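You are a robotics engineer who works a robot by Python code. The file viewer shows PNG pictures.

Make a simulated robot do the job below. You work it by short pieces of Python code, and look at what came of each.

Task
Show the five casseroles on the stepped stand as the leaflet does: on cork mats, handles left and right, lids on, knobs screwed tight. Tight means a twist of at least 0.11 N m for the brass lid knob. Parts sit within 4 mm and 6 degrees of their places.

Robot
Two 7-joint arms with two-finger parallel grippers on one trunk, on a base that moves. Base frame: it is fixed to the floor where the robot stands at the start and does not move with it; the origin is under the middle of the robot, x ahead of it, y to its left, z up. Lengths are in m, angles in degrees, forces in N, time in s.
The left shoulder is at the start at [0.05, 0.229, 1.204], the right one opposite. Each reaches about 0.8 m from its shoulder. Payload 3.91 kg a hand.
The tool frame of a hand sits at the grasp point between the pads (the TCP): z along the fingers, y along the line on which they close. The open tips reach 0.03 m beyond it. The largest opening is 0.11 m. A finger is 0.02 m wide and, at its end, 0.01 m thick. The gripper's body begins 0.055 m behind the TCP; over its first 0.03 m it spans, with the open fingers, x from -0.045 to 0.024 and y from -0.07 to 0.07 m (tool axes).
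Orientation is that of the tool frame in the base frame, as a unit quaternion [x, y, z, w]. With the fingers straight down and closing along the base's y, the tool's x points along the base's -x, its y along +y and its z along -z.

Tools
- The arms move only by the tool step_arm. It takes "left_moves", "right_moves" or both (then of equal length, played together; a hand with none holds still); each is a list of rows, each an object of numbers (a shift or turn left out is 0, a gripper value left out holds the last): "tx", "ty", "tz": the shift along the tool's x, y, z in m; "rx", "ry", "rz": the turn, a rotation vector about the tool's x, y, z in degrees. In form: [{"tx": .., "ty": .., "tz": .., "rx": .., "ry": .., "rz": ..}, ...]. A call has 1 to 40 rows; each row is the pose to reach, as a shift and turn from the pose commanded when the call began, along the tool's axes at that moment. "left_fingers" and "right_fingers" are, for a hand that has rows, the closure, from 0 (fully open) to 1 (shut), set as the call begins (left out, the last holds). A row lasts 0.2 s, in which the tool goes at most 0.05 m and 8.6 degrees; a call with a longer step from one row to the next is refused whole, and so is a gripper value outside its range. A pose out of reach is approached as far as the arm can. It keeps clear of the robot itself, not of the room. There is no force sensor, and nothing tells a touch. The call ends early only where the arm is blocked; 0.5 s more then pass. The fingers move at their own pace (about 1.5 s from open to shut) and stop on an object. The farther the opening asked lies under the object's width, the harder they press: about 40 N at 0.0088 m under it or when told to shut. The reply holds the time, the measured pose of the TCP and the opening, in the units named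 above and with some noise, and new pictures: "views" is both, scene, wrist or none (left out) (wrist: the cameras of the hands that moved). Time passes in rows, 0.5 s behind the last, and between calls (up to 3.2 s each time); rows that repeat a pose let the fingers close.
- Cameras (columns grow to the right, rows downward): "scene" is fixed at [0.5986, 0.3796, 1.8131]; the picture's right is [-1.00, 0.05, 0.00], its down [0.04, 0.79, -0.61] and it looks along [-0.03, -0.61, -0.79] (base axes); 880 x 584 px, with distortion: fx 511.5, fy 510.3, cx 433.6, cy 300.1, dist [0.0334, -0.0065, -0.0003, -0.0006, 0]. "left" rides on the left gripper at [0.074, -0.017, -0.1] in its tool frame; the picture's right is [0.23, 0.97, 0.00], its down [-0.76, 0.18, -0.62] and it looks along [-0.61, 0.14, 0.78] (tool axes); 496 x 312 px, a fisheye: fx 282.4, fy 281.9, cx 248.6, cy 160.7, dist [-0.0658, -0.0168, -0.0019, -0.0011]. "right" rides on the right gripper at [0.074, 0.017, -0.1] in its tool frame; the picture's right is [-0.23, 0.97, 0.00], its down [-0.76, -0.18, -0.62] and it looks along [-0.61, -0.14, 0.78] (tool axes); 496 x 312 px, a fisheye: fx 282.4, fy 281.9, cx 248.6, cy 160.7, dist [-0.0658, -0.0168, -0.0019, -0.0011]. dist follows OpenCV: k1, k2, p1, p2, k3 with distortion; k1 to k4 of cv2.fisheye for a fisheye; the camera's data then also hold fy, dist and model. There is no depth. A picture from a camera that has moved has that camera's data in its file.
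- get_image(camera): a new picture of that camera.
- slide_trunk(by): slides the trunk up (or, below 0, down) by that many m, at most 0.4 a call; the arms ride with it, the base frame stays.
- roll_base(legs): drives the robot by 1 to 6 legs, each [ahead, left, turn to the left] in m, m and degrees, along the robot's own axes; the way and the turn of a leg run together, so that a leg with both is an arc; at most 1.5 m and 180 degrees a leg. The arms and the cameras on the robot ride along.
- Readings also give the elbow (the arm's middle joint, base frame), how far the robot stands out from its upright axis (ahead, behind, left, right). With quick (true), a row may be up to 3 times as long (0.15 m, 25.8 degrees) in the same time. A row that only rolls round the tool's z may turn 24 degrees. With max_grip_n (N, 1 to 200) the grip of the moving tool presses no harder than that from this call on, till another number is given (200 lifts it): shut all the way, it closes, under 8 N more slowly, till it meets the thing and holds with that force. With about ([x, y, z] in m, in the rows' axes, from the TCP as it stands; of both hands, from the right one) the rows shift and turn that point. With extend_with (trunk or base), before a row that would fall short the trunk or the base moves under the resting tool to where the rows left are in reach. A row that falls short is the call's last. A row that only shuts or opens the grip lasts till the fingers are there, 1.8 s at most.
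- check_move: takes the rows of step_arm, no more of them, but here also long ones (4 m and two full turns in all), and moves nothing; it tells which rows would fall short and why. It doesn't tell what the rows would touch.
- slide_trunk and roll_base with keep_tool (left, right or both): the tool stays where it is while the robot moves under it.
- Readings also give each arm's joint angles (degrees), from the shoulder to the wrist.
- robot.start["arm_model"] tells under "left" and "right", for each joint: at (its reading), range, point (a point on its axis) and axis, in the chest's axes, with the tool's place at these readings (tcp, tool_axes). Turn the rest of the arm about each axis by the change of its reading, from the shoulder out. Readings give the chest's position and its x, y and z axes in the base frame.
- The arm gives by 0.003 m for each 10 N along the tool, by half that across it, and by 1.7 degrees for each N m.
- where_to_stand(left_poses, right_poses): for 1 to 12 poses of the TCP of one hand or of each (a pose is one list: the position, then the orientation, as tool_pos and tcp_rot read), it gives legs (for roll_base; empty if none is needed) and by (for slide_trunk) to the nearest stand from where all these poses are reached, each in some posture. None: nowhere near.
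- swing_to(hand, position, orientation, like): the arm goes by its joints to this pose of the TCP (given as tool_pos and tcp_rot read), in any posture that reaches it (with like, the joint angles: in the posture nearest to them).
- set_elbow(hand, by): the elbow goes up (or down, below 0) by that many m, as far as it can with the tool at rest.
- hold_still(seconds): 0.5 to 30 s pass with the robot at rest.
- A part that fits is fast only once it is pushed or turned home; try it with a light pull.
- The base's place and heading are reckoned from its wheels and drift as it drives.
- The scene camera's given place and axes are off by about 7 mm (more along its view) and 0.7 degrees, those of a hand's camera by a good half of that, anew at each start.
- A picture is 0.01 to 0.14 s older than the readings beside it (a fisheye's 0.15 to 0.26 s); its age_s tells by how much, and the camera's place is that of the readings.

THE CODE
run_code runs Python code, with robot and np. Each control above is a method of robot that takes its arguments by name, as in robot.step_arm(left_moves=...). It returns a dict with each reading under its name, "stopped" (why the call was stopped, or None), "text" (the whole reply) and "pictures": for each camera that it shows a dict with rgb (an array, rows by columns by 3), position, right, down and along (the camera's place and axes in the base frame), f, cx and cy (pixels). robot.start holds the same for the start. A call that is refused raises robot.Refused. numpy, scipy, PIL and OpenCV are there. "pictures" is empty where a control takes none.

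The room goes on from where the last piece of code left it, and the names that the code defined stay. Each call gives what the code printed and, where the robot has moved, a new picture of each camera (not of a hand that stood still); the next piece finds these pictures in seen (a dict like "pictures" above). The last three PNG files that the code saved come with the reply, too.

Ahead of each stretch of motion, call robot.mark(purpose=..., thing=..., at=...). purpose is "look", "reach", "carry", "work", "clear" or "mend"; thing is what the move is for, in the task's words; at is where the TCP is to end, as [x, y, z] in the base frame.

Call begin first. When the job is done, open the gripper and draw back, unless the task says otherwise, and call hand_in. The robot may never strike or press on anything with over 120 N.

Request:
begin()

```text
The code runs in /workdir/runs/start0.
t: 0.0
left_tool_pos: [0.35, -0.0449, 1.1865]
left_tcp_rot: [0.001, 1.0, 0.0, 0.0]
left_gripper_width: 0.1101
left_joint angles: [109.9, 7.4, -79.2, 95.2, 111.3, -100.8, 91.8]
left_elbow: [0.342, 0.249, 1.3142]
right_tool_pos: [0.2746, -0.3803, 1.1677]
right_tcp_rot: [-0.001, 1.0, 0.0, 0.0]
right_gripper_width: 0.1098
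right_joint angles: [45.1, 93.1, -12.4, 126.1, -67.4, 114.5, -140.5]
right_elbow: [0.0533, -0.5386, 1.2236]
trunk travel left (down, up): [-0.424, 0.079]
robot x, y, heading: [0.0016, -0.0023, -0.0]
stands out: [0.409, 0.295, 0.302, 0.602]
chest position: [0.0001, 0.0003, 1.2036]
chest axes: [[1.0, 0.0, 0.0], [0.0, 1.0, 0.0], [0.0, 0.0, 1.0]]
at 0 s; pictures: scene, right, left
```

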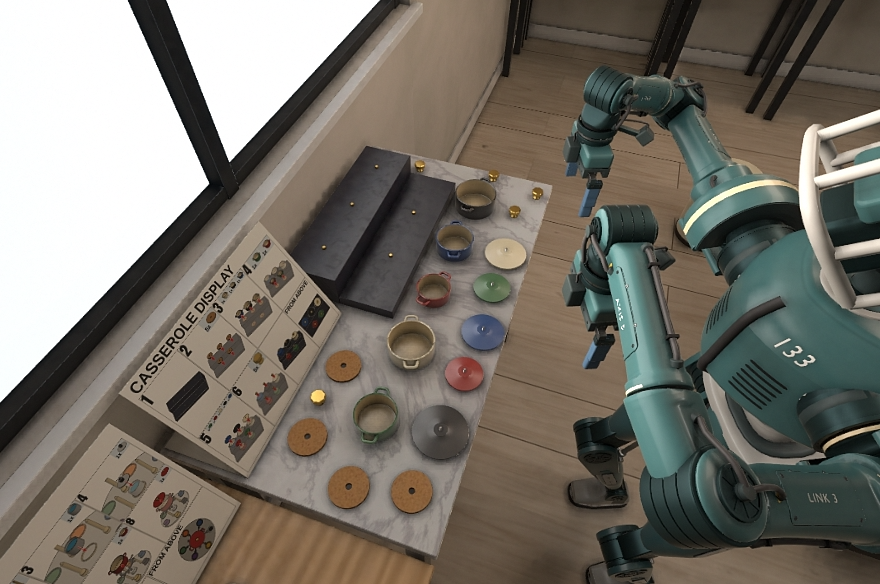

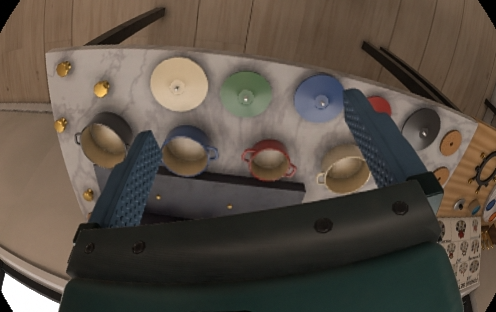

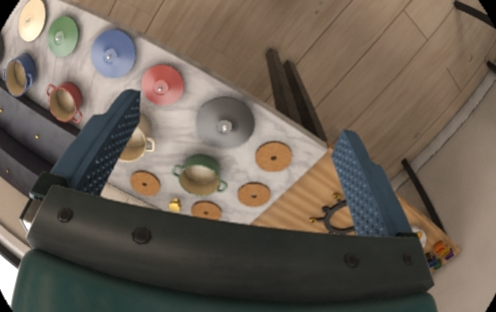

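```python
from PIL import Image
import cv2, os
print(os.getcwd())
s=robot.start
print(s.keys())
for k,v in s['pictures'].items():
    print(k,{a:(b if a!='rgb' else b.shape) for a,b in v.items()})
print(s['arm_model'])
def save(img,name,box=None,sc=1):
    im=Image.fromarray(img)
    if box: im=im.crop(box)
    im=im.resize((int(im.width*sc),int(im.height*sc)),Image.LANCZOS)
    im.save(name)
sc0=s['pictures']['scene']['rgb']
save(sc0,'a.png',(110,210,350,490),4.5)
save(sc0,'b.png',(280,130,570,360),4)
save(sc0,'c.png',(260,300,530,540),4)
```

```text
/workdir/runs/start0
dict_keys(['stopped', 'text', 't', 'left_tool_pos', 'left_tcp_rot', 'left_gripper_width', 'left_joint angles', 'left_elbow', 'right_tool_pos', 'right_tcp_rot', 'right_gripper_width', 'right_joint angles', 'right_elbow', 'trunk travel left (down, up)', 'robot x, y, heading', 'stands out', 'chest position', 'chest axes', 'pictures', 'arm_model'])
scene {'position': array([0.5986, 0.3796, 1.8131]), 'right': array([-0.9986,  0.0534,  0.    ]), 'down': array([ 0.0424,  0.7927, -0.6081]), 'along': array([-0.0325, -0.6072, -0.7939]), 'f': 511.5, 'cx': 433.6, 'cy': 300.1, 'fy': 510.3, 'dist': array([ 0.0334, -0.0065, -0.0003, -0.0006,  0.    ]), 'model': 'radial', 'age_s': 0.101, 'rgb': (584, 880, 3)}
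right {'position': array([ 0.2016, -0.3625,  1.2681]), 'right': array([0.2282, 0.9736, 0.0014]), 'down': array([ 0.7625, -0.1796,  0.6216]), 'along': array([ 0.6054, -0.1408, -0.7833]), 'f': 282.4, 'cx': 248.6, 'cy': 160.7, 'fy': 281.9, 'dist': array([-0.0658, -0.0168, -0.0019, -0.0011]), 'model': 'fisheye', 'age_s': 0.198, 'rgb': (312, 496, 3)}
left {'position': array([ 0.2759, -0.0626,  1.2856]), 'right': array([-0.2275,  0.9737, -0.0013]), 'down': array([0.7621, 0.1789, 0.6223]), 'along': array([ 0.6062,  0.1406, -0.7828]), 'f': 282.4, 'cx': 248.6, 'cy': 160.7, 'fy': 281.9, 'dist': array([-0.0658, -0.0168, -0.0019, -0.0011]), 'model': 'fisheye', 'age_s': 0.19, 'rgb': (312, 496, 3)}
{'left': {'at': [109.95, 7.37, -79.23, 95.23, 111.3, -100.77, 91.78], 'range': [[-66.0, 170.0], [-23.0, 147.0], [-147.0, 147.0], [2.0, 144.0], [-164.0, 164.0], [-115.0, 115.0], [-172.0, 172.0]], 'point': [[0.05, 0.1646, 0.0], [0.05, 0.229, 0.0], [0.1367, 0.2409, 0.0315], [0.3401, 0.2493, 0.1093], [0.3558, 0.1558, 0.1343], [0.3496, -0.0445, 0.1725], [0.3496, -0.0445, 0.1175]], 'axis': [[0.0, -1.0, 0.0], [-0.3411, 0.0, 0.94], [-0.9322, -0.1283, -0.3383], [0.3577, -0.1853, -0.9153], [0.0305, 0.9819, -0.1869], [-0.9995, 0.031, 0.0], [0.0, 0.0, 1.0]], 'slides': [False, False, False, False, False, False, False], 'tcp': [0.3496, -0.0445, -0.0175], 'tool_axes': [[-1.0, 0.0, 0.0], [0.0, 1.0, 0.0], [0.0, 0.0, -1.0]]}, 'right': {'at': [45.14, 93.07, -12.4, 126.1, -67.4, 114.51, -140.45], 'range': [[-66.0, 170.0], [-23.0, 147.0], [-147.0, 147.0], [2.0, 144.0], [-164.0, 164.0], [-115.0, 115.0], [-172.0, 172.0]], 'point': [[0.05, -0.1646, 0.0], [0.05, -0.229, 0.0], [0.0465, -0.3219, 0.0035], [0.055, -0.5388, 0.0225], [0.1317, -0.4995, 0.0694], [0.2749, -0.3813, 0.154], [0.2749, -0.3813, 0.099]], 'axis':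 [[0.0, -1.0, 0.0], [-0.7054, 0.0, -0.7088], [-0.038, -0.9986, 0.0378], [-0.5398, 0.0524, 0.8401], [0.7018, 0.5791, 0.4148], [-0.6366, 0.7712, 0.0004], [-0.0002, 0.0003, -1.0]], 'slides': [False, False, False, False, False, False, False], 'tcp': [0.2748, -0.3813, -0.036], 'tool_axes': [[-1.0, 0.0002, 0.0002], [0.0002, 1.0, 0.0003], [-0.0002, 0.0003, -1.0]]}}
at 0 s; pictures: a.png, b.png, c.png
```

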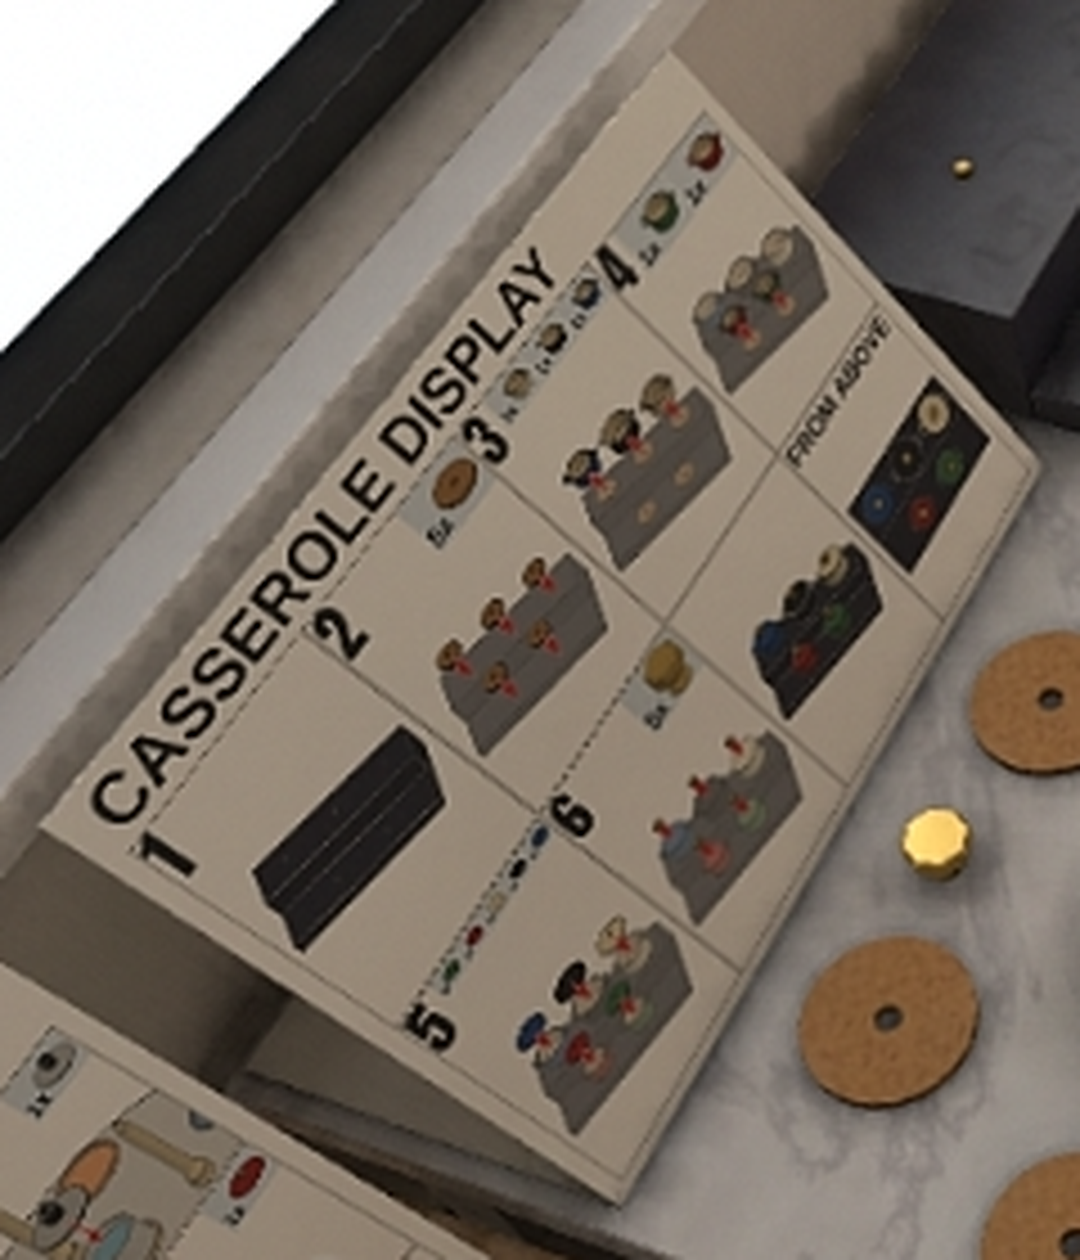

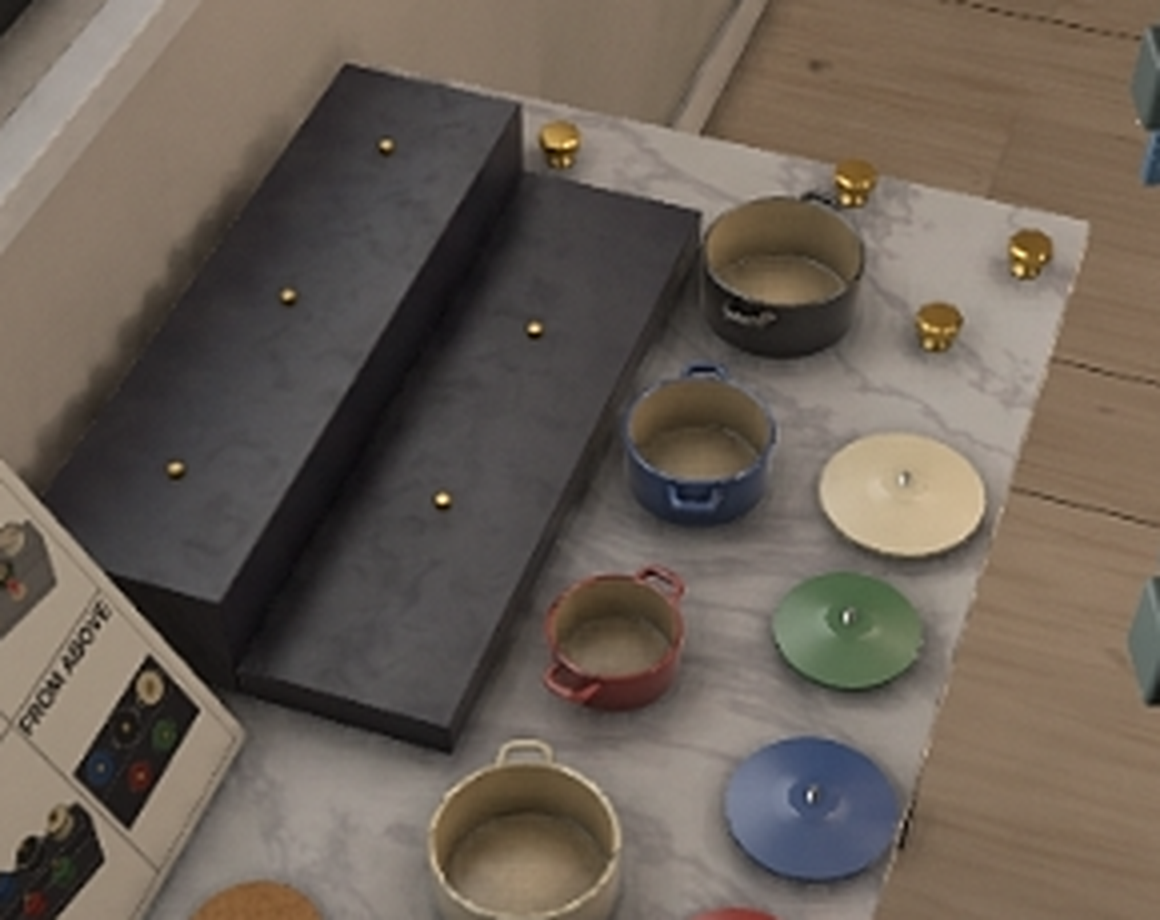

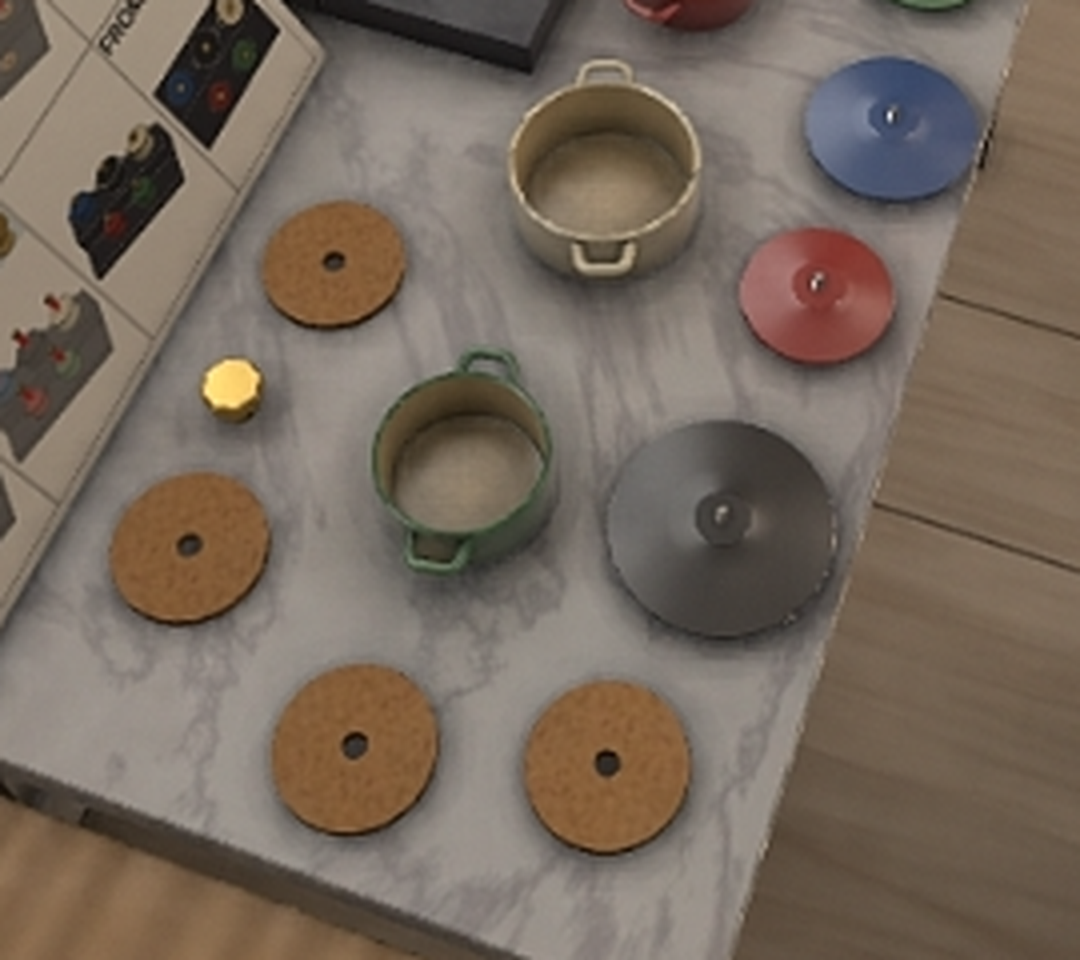

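```python
import time
from scipy.spatial.transform import Rotation as Rot
def avg(cam,n=8):
    ims=[];P=[]
    for i in range(n):
        r=robot.get_image(camera=cam); p=r['pictures'][cam]; ims.append(p['rgb'].astype(np.float32)); P.append(p)
    q=dict(P[-1]); q['rgb']=np.clip(np.mean(ims,0),0,255).astype(np.uint8); q['f32']=np.mean(ims,0)
    for k in ['position','right','down','along']:
        q[k]=np.mean([p[k] for p in P],0)
    return q
S0=avg('scene',12); L0=avg('left',8); R0=avg('right',8)
r=robot.get_image(camera='scene'); print(r['text'])
src=np.float32([[119.5,393.5],[259,221.5],[341.5,314],[248,477.5]])
W,H=1500,1000
M=cv2.getPerspectiveTransform(src,np.float32([[0,0],[W,0],[W,H],[0,H]]))
w=cv2.warpPerspective(S0['rgb'],M,(W,H),flags=cv2.INTER_LANCZOS4)
w=np.clip(w.astype(float)*1.45,0,255).astype(np.uint8)
Image.fromarray(w).save('a.png')
save(L0['rgb'],'b.png',None,3); save(R0['rgb'],'c.png',None,3)
```

```text
taken
at 0 s; pictures: a.png, b.png, c.png
```

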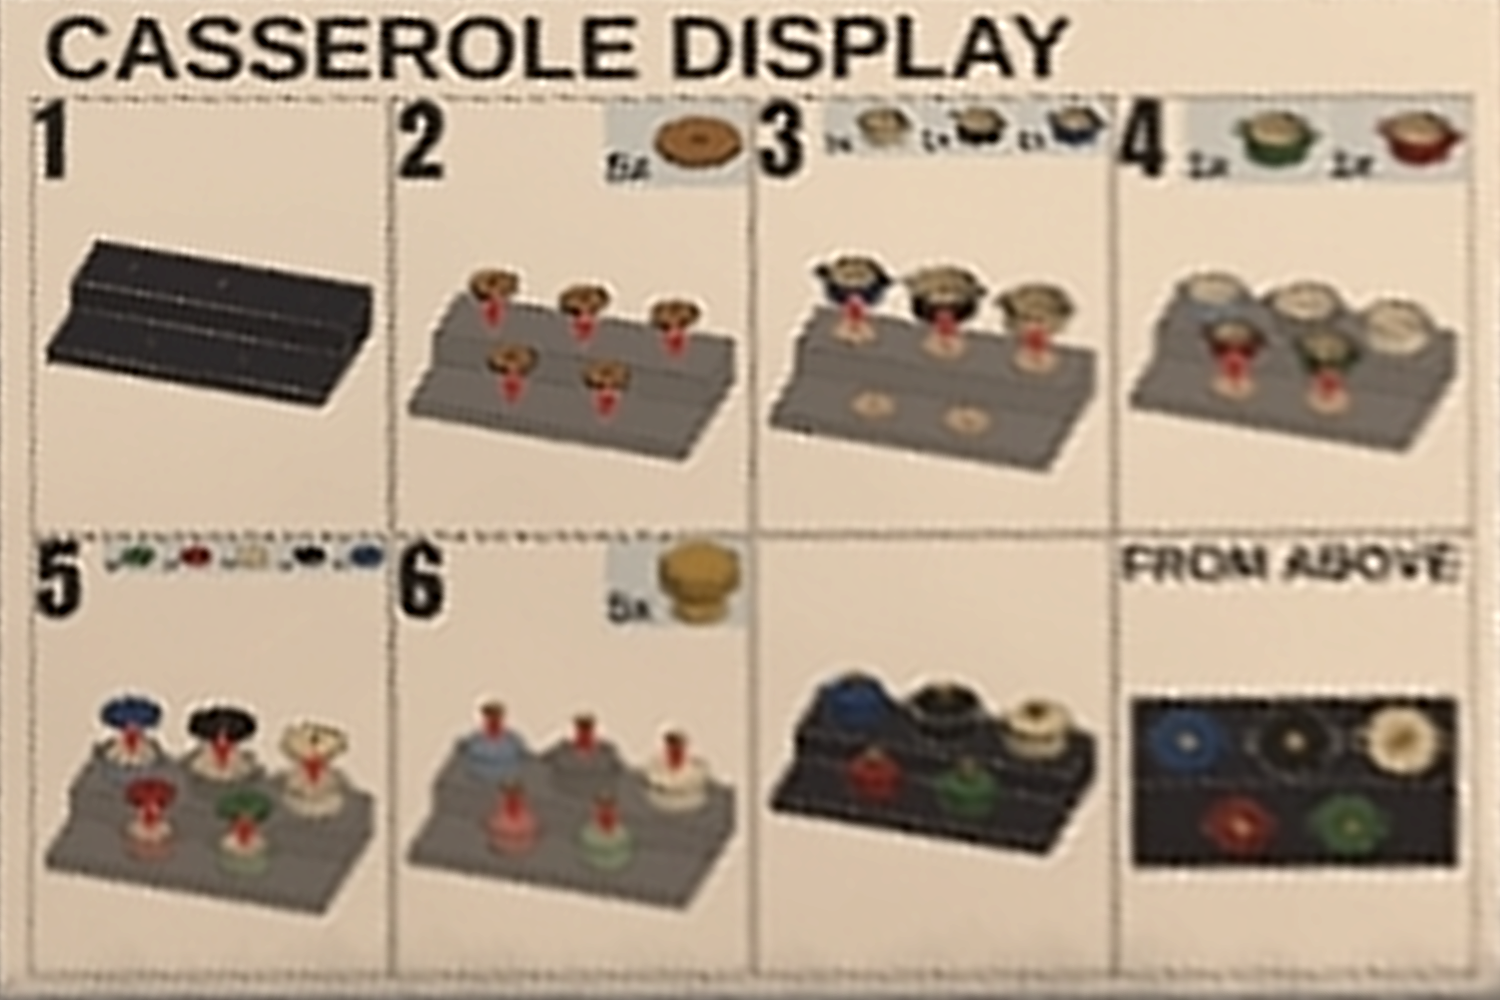

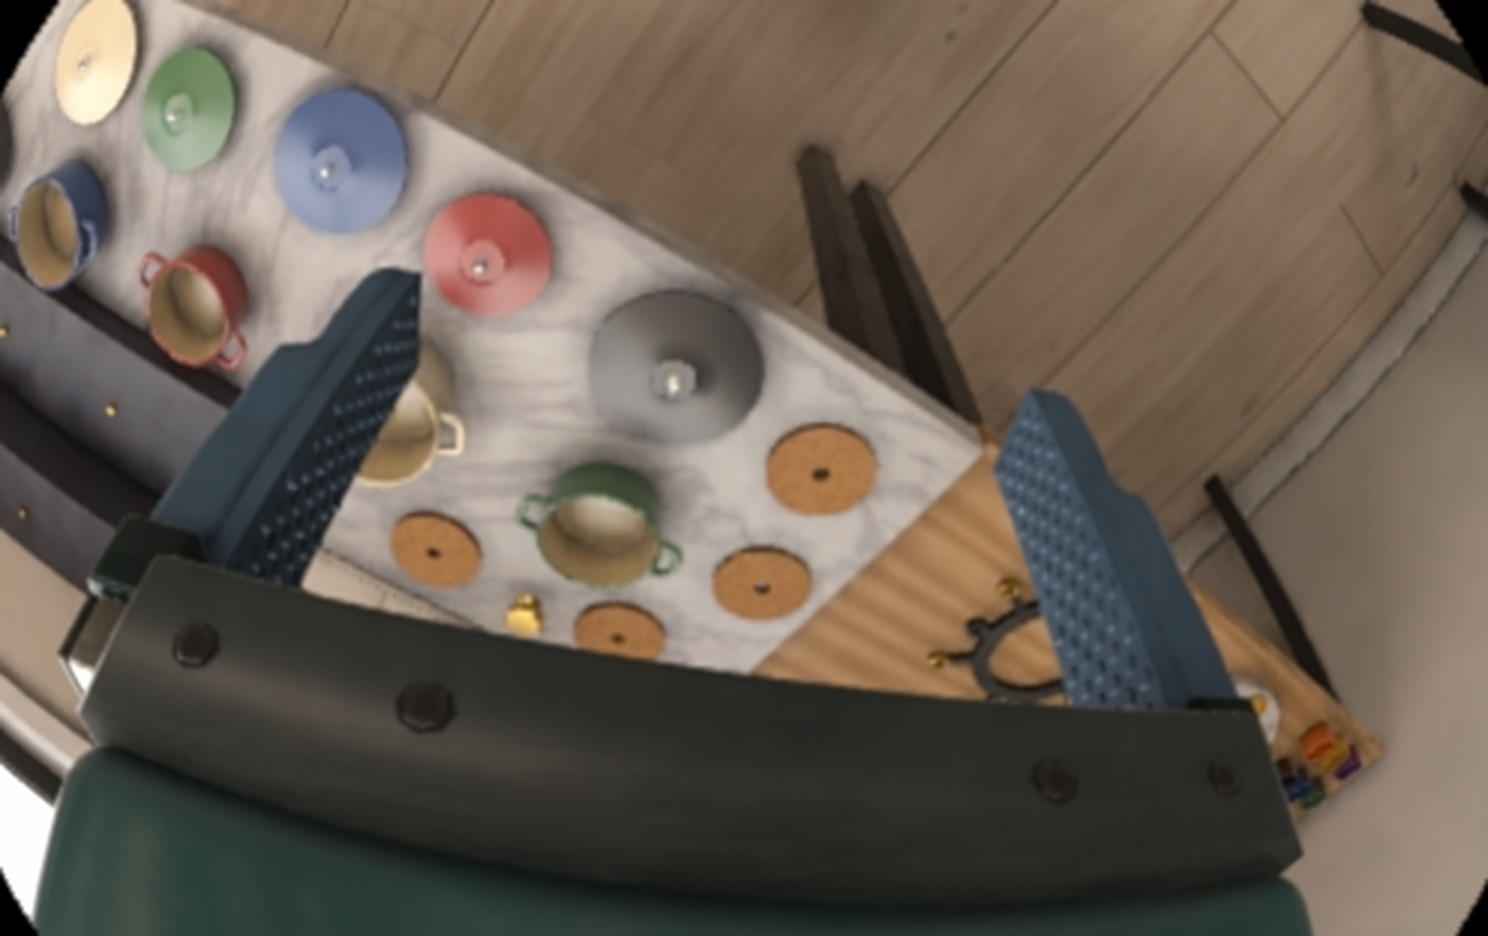

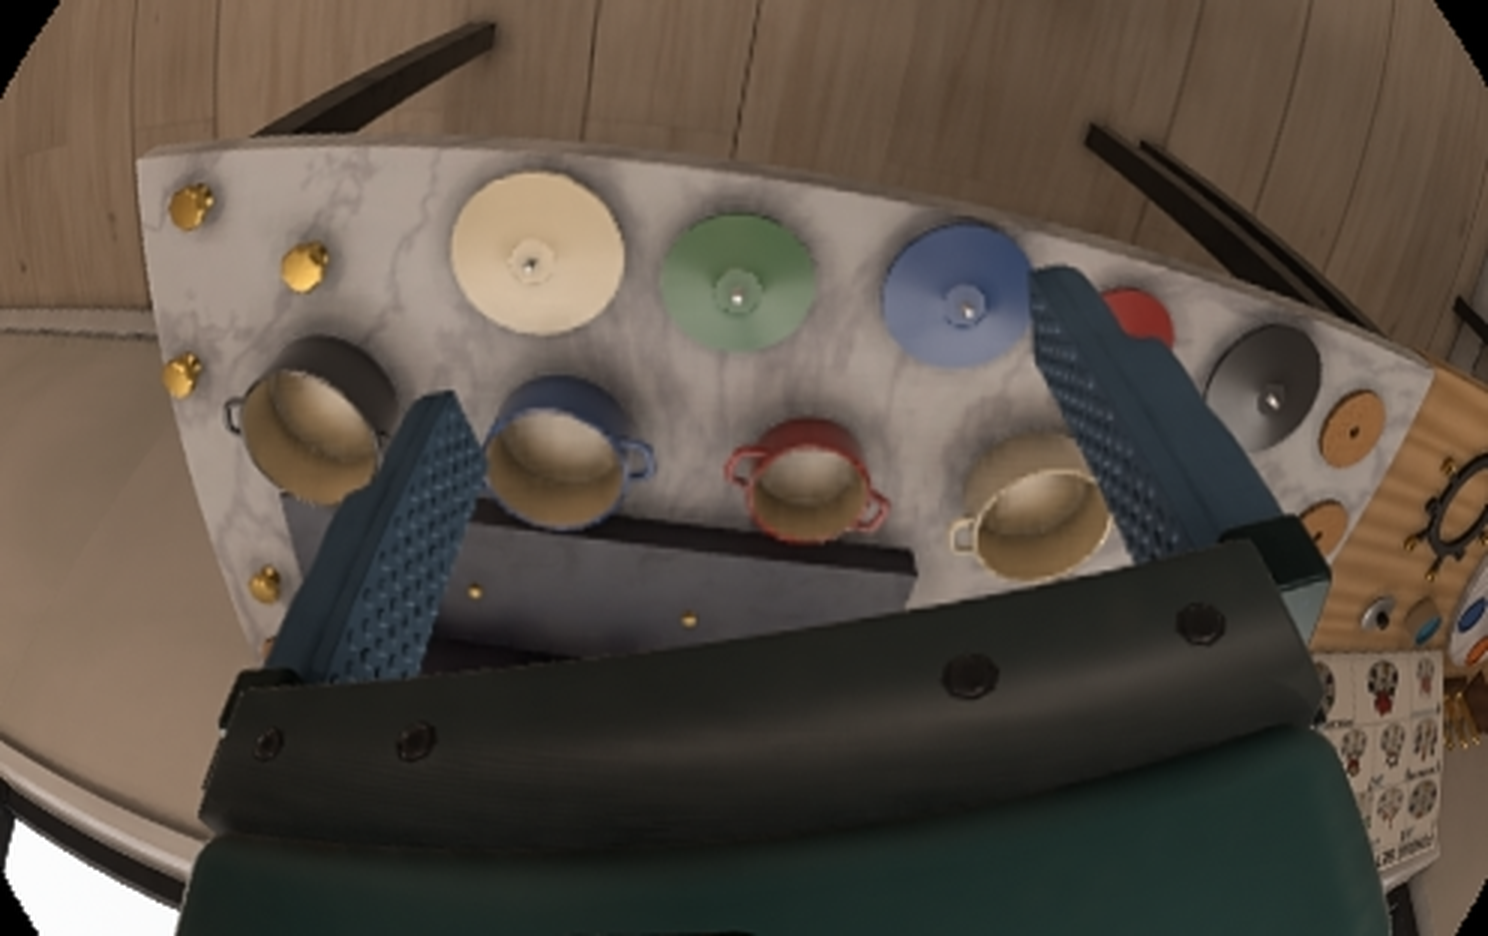

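```python
from scipy.optimize import least_squares
def camR(p): return np.array([p['right'],p['down'],p['along']],float)
def orth(R):
    u,_,vt=np.linalg.svd(R); return u@vt
def proj(p,X):
    X=np.atleast_2d(np.array(X,float)); c=(X-p['position'])@orth(camR(p)).T
    d=p['dist']
    if p['model']=='fisheye':
        r=np.hypot(c[:,0],c[:,1]); th=np.arctan2(r,c[:,2])
        td=th*(1+d[0]*th**2+d[1]*th**4+d[2]*th**6+d[3]*th**8)
        x=c[:,0]*td/np.maximum(r,1e-12); y=c[:,1]*td/np.maximum(r,1e-12)
    else:
        a=c[:,0]/c[:,2]; b=c[:,1]/c[:,2]; r2=a*a+b*b
        k=1+d[0]*r2+d[1]*r2**2+d[4]*r2**3
        x=a*k+2*d[2]*a*b+d[3]*(r2+2*a*a); y=b*k+d[2]*(r2+2*b*b)+2*d[3]*a*b
    return np.stack([x*p['f']+p['cx'],y*p['fy']+p['cy']],1)
def ray(p,uv):
    uv=np.atleast_2d(np.array(uv,float)); x=(uv[:,0]-p['cx'])/p['f']; y=(uv[:,1]-p['cy'])/p['fy']; d=p['dist']
    if p['model']=='fisheye':
        td=np.hypot(x,y); th=td.copy()
        for i in range(20):
            f=th*(1+d[0]*th**2+d[1]*th**4+d[2]*th**6+d[3]*th**8)-td
            df=1+3*d[0]*th**2+5*d[1]*th**4+7*d[2]*th**6+9*d[3]*th**8
            th-=f/df
        sn=np.sin(th)/np.maximum(td,1e-12); c=np.stack([x*sn,y*sn,np.cos(th)],1)
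    else:
        a,b=x.copy(),y.copy()
        for i in range(20):
            r2=a*a+b*b;k=1+d[0]*r2+d[1]*r2**2+d[4]*r2**3
            a=(x-2*d[2]*a*b-d[3]*(r2+2*a*a))/k; b=(y-d[2]*(r2+2*b*b)-2*d[3]*a*b)/k
        c=np.stack([a,b,np.ones_like(a)],1); c/=np.linalg.norm(c,axis=1)[:,None]
    return c@orth(camR(p))
def onz(p,uv,z):
    d=ray(p,uv); t=(z-p['position'][2])/d[:,2]; return p['position']+d*t[:,None]
def tri(obs):
    A=np.zeros((3,3));b=np.zeros(3)
    for p,uv in obs:
        d=ray(p,uv)[0]; M=np.eye(3)-np.outer(d,d); A+=M; b+=M@p['position']
    X=np.linalg.solve(A,b)
    return X,[np.round(proj(p,X)[0]-uv,1) for p,uv in obs]
def z2(x,y,x0,y0,sc): return ((x+.5)/sc-.5+x0,(y+.5)/sc-.5+y0)
B=lambda x,y:z2(x,y,280,130,4); C=lambda x,y:z2(x,y,260,300,4); Hh=lambda x,y:z2(x,y,0,0,3)
F={
'pinLL':dict(S=B(442,499),L=Hh(111,410),R=Hh(689,620)),
'pinLR':dict(S=B(535,329),L=Hh(3,331),R=Hh(475,592)),
'pinUL':dict(S=B(175,469),L=Hh(23,513)),
'stud_cream':dict(S=B(905,478),L=Hh(85,64),R=Hh(530,263)),
'stud_green':dict(S=B(848,615),L=Hh(174,115),R=Hh(737,297)),
'stud_blue':dict(S=B(812,794),L=Hh(326,170),R=Hh(968,310)),
'stud_red':dict(S=C(817,281),L=Hh(480,267)),
'stud_black':dict(S=C(722,514),L=Hh(673,383),R=Hh(1274,400)),
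'mat1':dict(S=C(607,763),L=Hh(821,474),R=Hh(1354,432)),
'mat2':dict(S=C(355,745),L=Hh(762,587)),
'mat3':dict(S=C(189,544),L=Hh(618,638)),
'mat4':dict(S=C(334,261),L=Hh(434,553)),
'knob1':dict(S=B(1031,244),R=Hh(188,208)),
'knob2':dict(S=B(939,317),R=Hh(302,268)),
'knob3':dict(S=B(856,173),R=Hh(178,377)),
'knob4':dict(S=B(560,134),R=Hh(261,586)),
'knob5':dict(S=C(232,384),L=Hh(523,620)),
'tabNR':dict(S=B(1089,223),R=Hh(138,160)),
'tabNL':dict(S=(437.5,557),L=Hh(981,452),R=Hh(1430,372)),
'standNL':dict(S=B(450,730),R=Hh(916,574)),
}
cams=dict(S=S0,L=L0,R=R0)
np.set_printoptions(precision=4,suppress=True,linewidth=150)
for k,o in F.items():
    X,e=tri([(cams[c],uv) for c,uv in o.items()]); print(k,X,e)
```

```text
pinLL [ 0.6624 -0.5158  0.8374] [array([0.1, 1.6]), array([-0.2, -1.9]), array([-0.3,  2.8])]
pinLR [ 0.5984 -0.6709  0.8382] [array([-0.1,  1.4]), array([ 0.1, -1.9]), array([-0.3,  2.9])]
pinUL [ 0.8217 -0.6386  0.8358] [array([  7.8, -21.8]), array([15.2,  0.9])]
stud_cream [ 0.3606 -0.528   0.8284] [array([-0. ,  1.2]), array([-0. , -1.8]), array([-0.1,  2.9])]
stud_green [ 0.411  -0.4172  0.8285] [array([0.2, 0.3]), array([ 0.5, -1.3]), array([-0.2,  2.1])]
stud_blue [ 0.4478 -0.285   0.8281] [array([0.4, 0.2]), array([ 0.8, -1.2]), array([-0.4,  2. ])]
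stud_red [ 0.5025 -0.176   0.8302] [array([-0., -0.]), array([ 0., -0.])]
stud_black [ 0.5614 -0.0451  0.8245] [array([0.6, 0.7]), array([-0.1, -1.1]), array([-0.1,  1.5])]
mat1 [0.6238 0.0708 0.8084] [array([0.4, 0.9]), array([-0.8, -0.7]), array([0.2, 0.8])]
mat2 [0.7438 0.0569 0.8129] [array([0.5, 0.8]), array([-0.7,  0.4])]
mat3 [ 0.833  -0.0482  0.8142] [array([0.4, 0.9]), array([-0.7,  0.3])]
mat4 [ 0.7688 -0.2096  0.8162] [array([0.2, 0.6]), array([-0.5,  0.2])]
knob1 [ 0.237  -0.7474  0.8307] [array([0.8, 1.5]), array([-1.4,  2. ])]
knob2 [ 0.313  -0.6796  0.8268] [array([0.8, 1.5]), array([-1.3,  2.1])]
knob3 [ 0.3518 -0.8427  0.822 ] [array([0.4, 1.8]), array([-1.5,  1.7])]
knob4 [ 0.5718 -0.9075  0.815 ] [array([0.3, 2.3]), array([-1.5,  1.7])]
knob5 [ 0.8161 -0.1299  0.828 ] [array([0.3, 0.9]), array([-0.7,  0.3])]
tabNR [ 0.1819 -0.7961  0.8081] [array([0.6, 1.1]), array([-1. ,  1.4])]
tabNL [0.5837 0.184  0.7959] [array([-1.5, -0.2]), array([-0.8, -1.4]), array([1., 0.])]
standNL [ 0.6575 -0.3406  0.8277] [array([0.6, 0.9]), array([-0.6,  0.9])]
at 0 s; pictures: none, as the robot has not moved
```

```python
F['pinUL']=dict(S=B(175,469))
F.pop('pinUL')
F['pinUM']=dict(S=B(288,296))
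F.pop('pinUM')
def adj(p,d):
    # d: shift(3, base), rot(3, base, rad)
    q=dict(p); R=Rot.from_rotvec(d[3:]).as_matrix()
    q['position']=p['position']+d[:3]
    for k in ['right','down','along']: q[k]=R@p[k]
    return q
names=list(F)
X0=np.array([tri([(cams[c],uv) for c,uv in F[k].items()])[0] for k in names])
def res(x):
    cs={c:adj(cams[c],x[6*i:6*i+6]) for i,c in enumerate('SLR')}
    X=x[18:].reshape(-1,3); r=[]
    for k,P in zip(names,X):
        w=0.5 if k.startswith(('knob','tab','stand')) else 1.5
        for c,uv in F[k].items(): r+=list((proj(cs[c],P)[0]-uv)*w)
    sg=np.r_[[.005]*3,[.008]*3,[.003]*3,[.005]*3,[.003]*3,[.005]*3]
    r+=list(x[:18]/sg)
    for grp in (['mat1','mat2','mat3','mat4'],['knob1','knob2','knob3','knob4','knob5'],['pinLL','pinLR'],['tabNR','tabNL']):
        z=np.array([X[names.index(g),2] for g in grp]); r+=list((z-z.mean())/.0005)
    return np.array(r)
o=least_squares(res,np.r_[np.zeros(18),X0.ravel()])
print(o.x[:18].reshape(3,6),o.cost)
XA=dict(zip(names,o.x[18:].reshape(-1,3)))
for k in names: print(k,XA[k])
SA=adj(S0,o.x[:6]); LA=adj(L0,o.x[6:12]); RA=adj(R0,o.x[12:18])
e=XA['tabNL']-XA['tabNR']; print(np.degrees(np.arctan2(e[0],e[1])))
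e=XA['pinLL']-XA['pinLR']; print(np.degrees(np.arctan2(e[0],e[1])),np.linalg.norm(e))
```

```text
[[ 0.0001 -0.0007 -0.001   0.0041  0.0019  0.004 ]
 [-0.0002  0.0013 -0.002   0.0025  0.002  -0.005 ]
 [ 0.0002 -0.0011  0.0024 -0.0022 -0.003   0.0034]] 5.812634845355331
pinLL [ 0.6644 -0.5162  0.8335]
pinLR [ 0.6006 -0.6727  0.8335]
stud_cream [ 0.3615 -0.5315  0.8207]
stud_green [ 0.4125 -0.4181  0.8227]
stud_blue [ 0.4489 -0.2842  0.8241]
stud_red [ 0.5027 -0.1755  0.8234]
stud_black [ 0.5622 -0.0432  0.8225]
mat1 [0.624  0.0729 0.8075]
mat2 [0.7446 0.0586 0.8076]
mat3 [ 0.8346 -0.0471  0.8076]
mat4 [ 0.7709 -0.2099  0.8076]
knob1 [ 0.2385 -0.758   0.8186]
knob2 [ 0.3158 -0.6852  0.8186]
knob3 [ 0.3553 -0.845   0.8186]
knob4 [ 0.574  -0.9016  0.8186]
knob5 [ 0.8188 -0.1301  0.8187]
tabNR [ 0.1829 -0.8072  0.7967]
tabNL [0.5824 0.187  0.7967]
standNL [ 0.6604 -0.3387  0.8264]
21.89391584777666
22.173029780505807 0.16905925234129854
at 0 s; pictures: none, as the robot has not moved
```

```python
from PIL import ImageDraw
TH=np.radians(-22.0)
def Rz(a): return np.array([[np.cos(a),-np.sin(a),0],[np.sin(a),np.cos(a),0],[0,0,1]])
RT=Rz(TH)
def T2W(p): return np.array(p,float)@RT.T
def W2T(p): return np.array(p,float)@RT
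def ortho(p,z,a0,a1,b0,b1,res=0.001,grid=0.05,gain=1.3,name=None):
    # picture: up = +a (inward), left = +b
    A=np.arange(a1,a0,-res); Bb=np.arange(b1,b0,-res)
    aa,bb=np.meshgrid(A,Bb,indexing='ij')
    X=T2W(np.stack([aa.ravel(),bb.ravel(),np.full(aa.size,z)],1))
    uv=proj(p,X).astype(np.float32).reshape(aa.shape+(2,))
    im=cv2.remap(p['rgb'],uv[...,0],uv[...,1],cv2.INTER_CUBIC)
    im=Image.fromarray(np.clip(im*float(gain),0,255).astype(np.uint8))
    if grid:
        d=ImageDraw.Draw(im,'RGBA')
        for a in np.arange(np.ceil(a0/grid)*grid,a1,grid):
            y=(a1-a)/res; d.line([(0,y),(im.width,y)],fill=(0,255,255,70)); d.text((2,y),'%.3f'%a,fill=(255,255,0,255))
        for b in np.arange(np.ceil(b0/grid)*grid,b1,grid):
            x=(b1-b)/res; d.line([(x,0),(x,im.height)],fill=(0,255,255,70)); d.text((x+2,2),'%.3f'%b,fill=(255,255,0,255))
    if name: im.save(name)
    return im
for k in names: print(k,W2T(XA[k]))
ortho(SA,0.80,0.42,1.05,-0.75,0.48,res=0.0008,name='a.png');
```

```text
pinLL [ 0.8094 -0.2297  0.8335]
pinLR [ 0.8089 -0.3988  0.8335]
stud_cream [ 0.5343 -0.3574  0.8207]
stud_green [ 0.5391 -0.2331  0.8227]
stud_blue [ 0.5227 -0.0954  0.8241]
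stud_red [0.5318 0.0256 0.8234]
stud_black [0.5375 0.1705 0.8225]
mat1 [0.5513 0.3014 0.8075]
mat2 [0.6684 0.3333 0.8076]
mat3 [0.7915 0.269  0.8076]
mat4 [0.7934 0.0942 0.8076]
knob1 [ 0.5051 -0.6134  0.8186]
knob2 [ 0.5495 -0.517   0.8186]
knob3 [ 0.6459 -0.6504  0.8186]
knob4 [ 0.8699 -0.621   0.8186]
knob5 [0.8079 0.1861 0.8187]
tabNR [ 0.4719 -0.6799  0.7967]
tabNL [0.47   0.3916 0.7967]
standNL [ 0.7392 -0.0666  0.8264]
at 0 s; pictures: a.png
```

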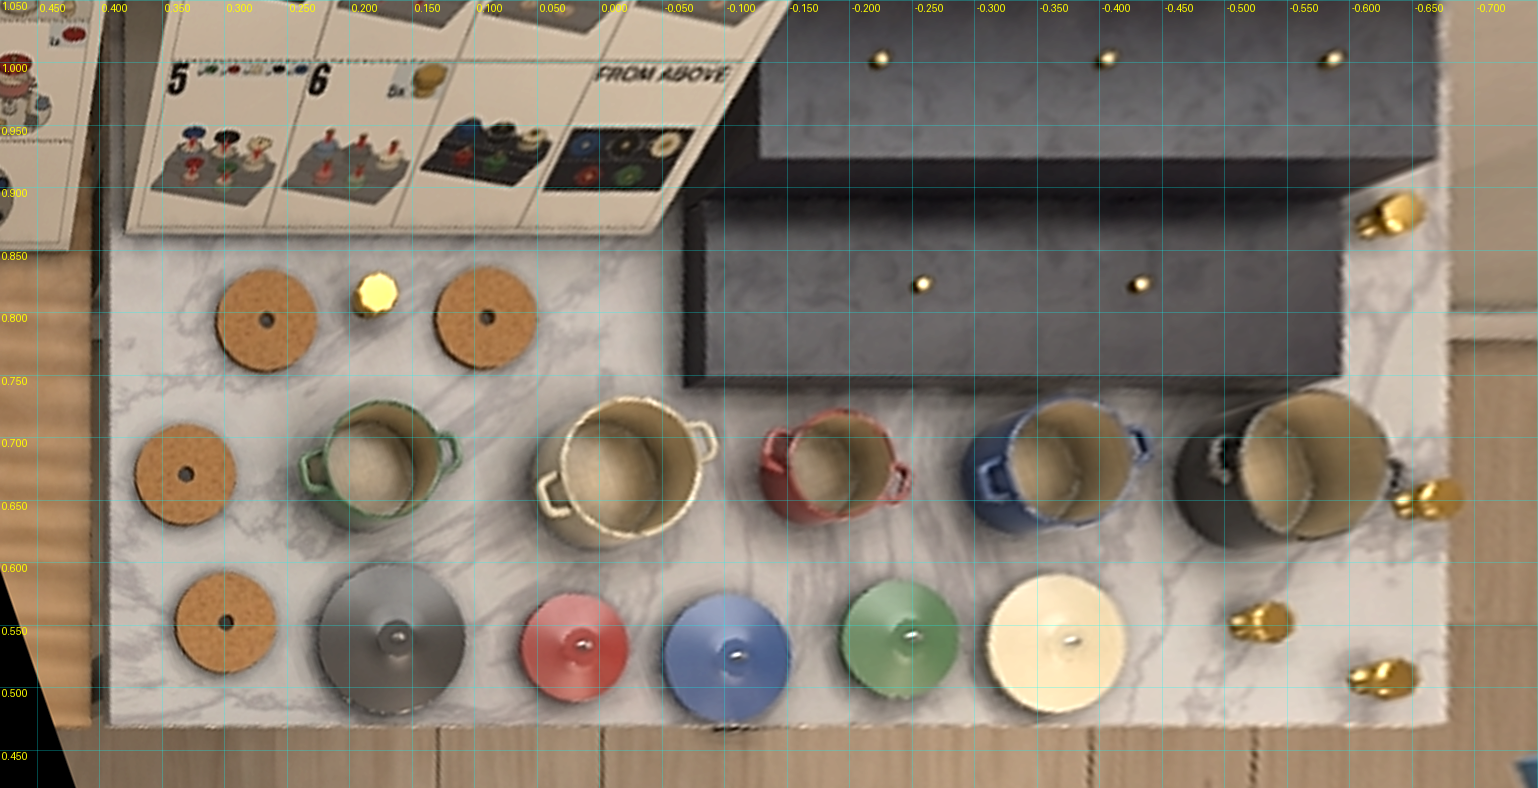

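```python
print(r.keys())
R_DOWN=np.array([[-1,0,0],[0,1,0],[0,0,-1.]])
def oriT(yaw=0,pitch=0,roll=0):
    # table-frame orientation: yaw about z (deg, ccw), pitch: fingers lean forward (away from robot), roll about the tool's x
    return Rz(np.radians(yaw))@Rot.from_euler('y',-pitch,degrees=True).as_matrix()@R_DOWN@Rot.from_euler('x',roll,degrees=True).as_matrix()
def poseW(pT,yaw=0,pitch=0,roll=0):
    return list(map(float,np.r_[T2W(pT),Rot.from_matrix(RT@oriT(yaw,pitch,roll)).as_quat()]))
def wts(L=None,R=None):
    kw={}
    if L: kw['left_poses']=L
    if R: kw['right_poses']=R
    try:
        q=robot.where_to_stand(**kw)
    except robot.Refused as e:
        print('ref',e); return
    print(q['text'])
    if q.get('legs') is not None:
        x=np.zeros(3);h=0
        for l in q['legs']:
            x=x+Rz(h)@np.array([l[0],l[1],0]); h+=np.radians(l[2])
        print('  ->T',W2T(x),np.degrees(h)+22)
    return q
q=wts(L=[poseW([.949,-.151,.92]),poseW([.949,-.151,1.03])])
q=wts(R=[poseW([.949,-.481,.92]),poseW([.949,-.316,1.03])])
q=wts(L=[poseW([.949,-.151,.92]),poseW([.949,-.151,1.03])],R=[poseW([.949,-.481,.92]),poseW([.949,-.316,1.03])])
q=wts(L=[poseW([.949,-.151,.92]),poseW([.949,-.151,1.03]),poseW([.79,.27,.83]),poseW([.668,.333,.83])],R=[poseW([.949,-.481,.92]),poseW([.949,-.316,1.03])])
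q=wts(L=[poseW([1.0,-.151,.92])],R=[poseW([1.0,-.481,.92])])
q=wts(L=[poseW([1.05,-.151,.92])],R=[poseW([1.05,-.481,.92])])
save(S0['rgb'],'a.png',(540,180,880,584),3)
```

```text
dict_keys(['stopped', 'text', 'taken', 'pictures'])
legs: [[0.15, -0.3, 0.0], [0.0, 0.0, -90.0]]
by: -0.1
  ->T [ 0.2515 -0.222   0.    ] -68.0
legs: [[0.075, -0.45, 0.0], [0.0, 0.0, 60.0]]
by: 0.0
  ->T [ 0.2381 -0.3891  0.    ] 82.0
legs: None
by: None
legs: None
by: None
legs: None
by: None
legs: None
by: None
at 0 s; pictures: scene, a.png
```

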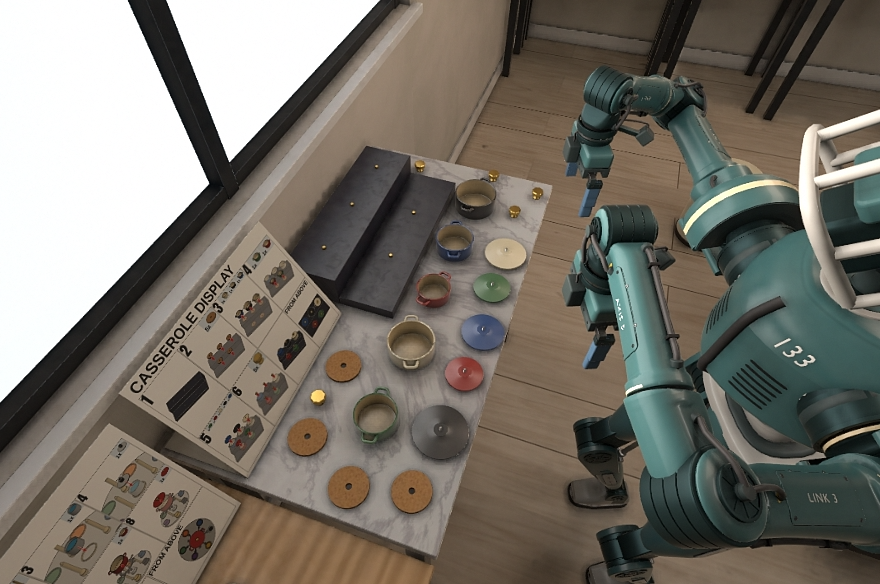

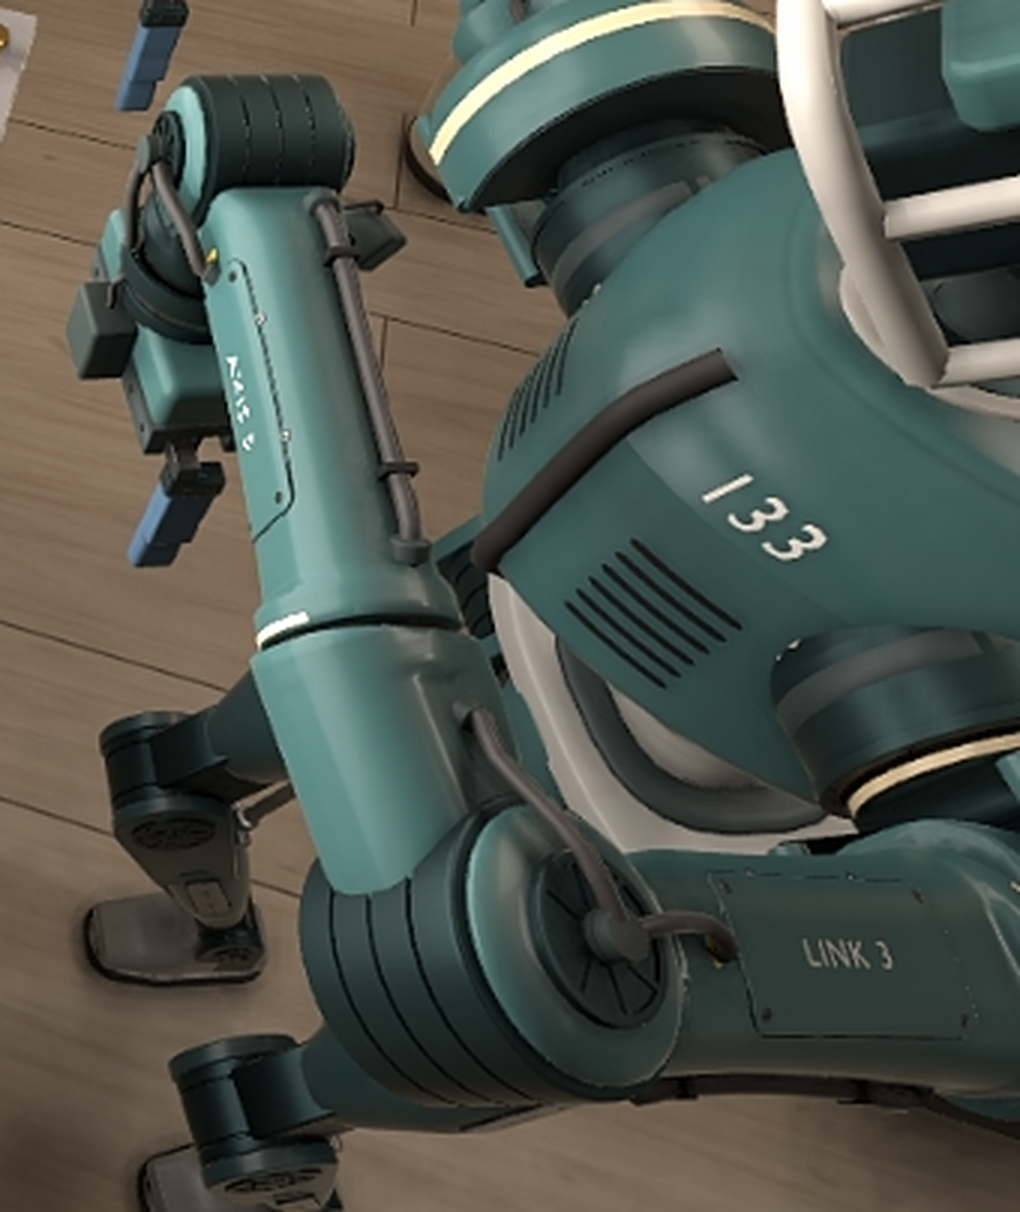

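```python
AM=robot.start['arm_model']
def rotm(ax,a):
    x,y,z=ax; c,s_=np.cos(a),np.sin(a); C_=1-c
    return np.array([[c+x*x*C_,x*y*C_-z*s_,x*z*C_+y*s_],[y*x*C_+z*s_,c+y*y*C_,y*z*C_-x*s_],[z*x*C_-y*s_,z*y*C_+x*s_,c+z*z*C_]])
_AM={h:dict(at=np.array(AM[h]['at']),pt=np.array(AM[h]['point']),ax=np.array(AM[h]['axis'])/np.linalg.norm(AM[h]['axis'],axis=1)[:,None],tcp=np.array(AM[h]['tcp']),R=orth(np.array(AM[h]['tool_axes']).T),rg=np.array(AM[h]['range'])) for h in AM}
def fk(h,q,full=False):
    m=_AM[h]; R=np.eye(3); t=np.zeros(3); pts=[];axs=[]
    for i in range(7):
        p=m['pt'][i]; pts.append(R@p+t); axs.append(R@m['ax'][i])
        Ri=rotm(m['ax'][i],np.radians(q[i]-m['at'][i]))
        t=R@(p-Ri@p)+t; R=R@Ri
    if full: return R@m['tcp']+t,R@m['R'],np.array(pts),np.array(axs)
    return R@m['tcp']+t,R@m['R']
for e in [2,5,10,15,20,25,30,40,50,60]:
    q=np.array(AM['left']['at']); q[3]=e
    p,R,pts,ax=fk('left',q,True); print(e,np.linalg.norm(pts[5]-pts[1]))
def ony(p,uv,y):
    d=ray(p,uv); t=(y-p['position'][1])/d[:,1]; return p['position']+d*t[:,None]
Z=lambda x,y:z2(x,y,540,180,3)
for nm,uv,y in [('chest',Z(483,500),0),('chest2',Z(475,560),0.04),('abd',Z(495,620),0.0),('abd',Z(495,620),0.05),('abd2',Z(520,700),0.05),('abd2',Z(520,700),0.1),('kneeR',Z(102,740),-0.17),('kneeL',Z(170,1070),0.1),('hip',Z(435,550),-0.1)]:
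    print(nm,ony(SA,uv,y))
print(onz(SA,Z(85,930),0.02),onz(SA,Z(138,1190),0.02))
for nm,uv,z in [('legs',Hh(490,35),0)]:
    print(W2T(onz(RA,uv,z)),W2T(onz(RA,Hh(1092,135),0)),W2T(onz(LA,Hh(815,155),0)))
```

```text
2 0.610638191978704
5 0.6111965669289103
10 0.6111965296671654
15 0.610033356847651
20 0.6077092644250399
25 0.6042286800573095
30 0.599598234754674
40 0.586925223009048
50 0.5697867664822716
60 0.5483134311098276
chest [[0.1909 0.     1.1771]]
chest2 [[0.2152 0.04   1.1908]]
abd [[0.1302 0.     1.0484]]
abd [[0.192  0.05   1.1492]]
abd2 [[0.1387 0.05   1.0549]]
abd2 [[0.2086 0.1    1.1701]]
kneeR [[ 0.1888 -0.17    0.4978]]
kneeL [[0.188 0.1   0.473]]
hip [[ 0.0889 -0.1     0.9495]]
[[ 0.109  -0.1441  0.02  ]] [[0.1104 0.1172 0.02  ]]
[[ 0.5247 -0.6248  0.    ]] [[0.525  0.3361 0.    ]] [[0.5164 0.344  0.    ]]
at 0 s; pictures: none, as the robot has not moved
```

```python
for a in [0.80,0.83,0.86,0.88,0.90,0.92]:
    print('a',a)
    q=wts(L=[poseW([a,-.08,.98])],R=[poseW([a,-.52,.98])])
for p in [20,35]:
    print('pitch',p)
    q=wts(L=[poseW([.949,-.151,.92],0,p)],R=[poseW([.949,-.481,.92],0,p)])
```

```text
a 0.8
legs: [[0.15, -0.45, 0.0], [0.0, 0.0, -15.0]]
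by: -0.1
  ->T [ 0.3077 -0.361   0.    ] 7.000000000000002
a 0.83
legs: [[0.15, -0.45, 0.0], [0.0, 0.0, -15.0]]
by: -0.1
  ->T [ 0.3077 -0.361   0.    ] 7.000000000000002
a 0.86
legs: [[0.15, -0.45, 0.0], [0.0, 0.0, -15.0]]
by: -0.1
  ->T [ 0.3077 -0.361   0.    ] 7.000000000000002
a 0.88
legs: [[0.15, -0.45, 0.0], [0.0, 0.0, -15.0]]
by: -0.1
  ->T [ 0.3077 -0.361   0.    ] 7.000000000000002
a 0.9
legs: [[0.15, -0.45, 0.0], [0.0, 0.0, -15.0]]
by: -0.1
  ->T [ 0.3077 -0.361   0.    ] 7.000000000000002
a 0.92
legs: None
by: None
pitch 20
legs: [[0.15, -0.45, 0.0], [0.0, 0.0, -15.0]]
by: -0.1
  ->T [ 0.3077 -0.361   0.    ] 7.000000000000002
pitch 35
legs: [[0.15, -0.45, 0.0], [0.0, 0.0, -15.0]]
by: -0.1
  ->T [ 0.3077 -0.361   0.    ] 7.000000000000002
at 0 s; pictures: scene
```

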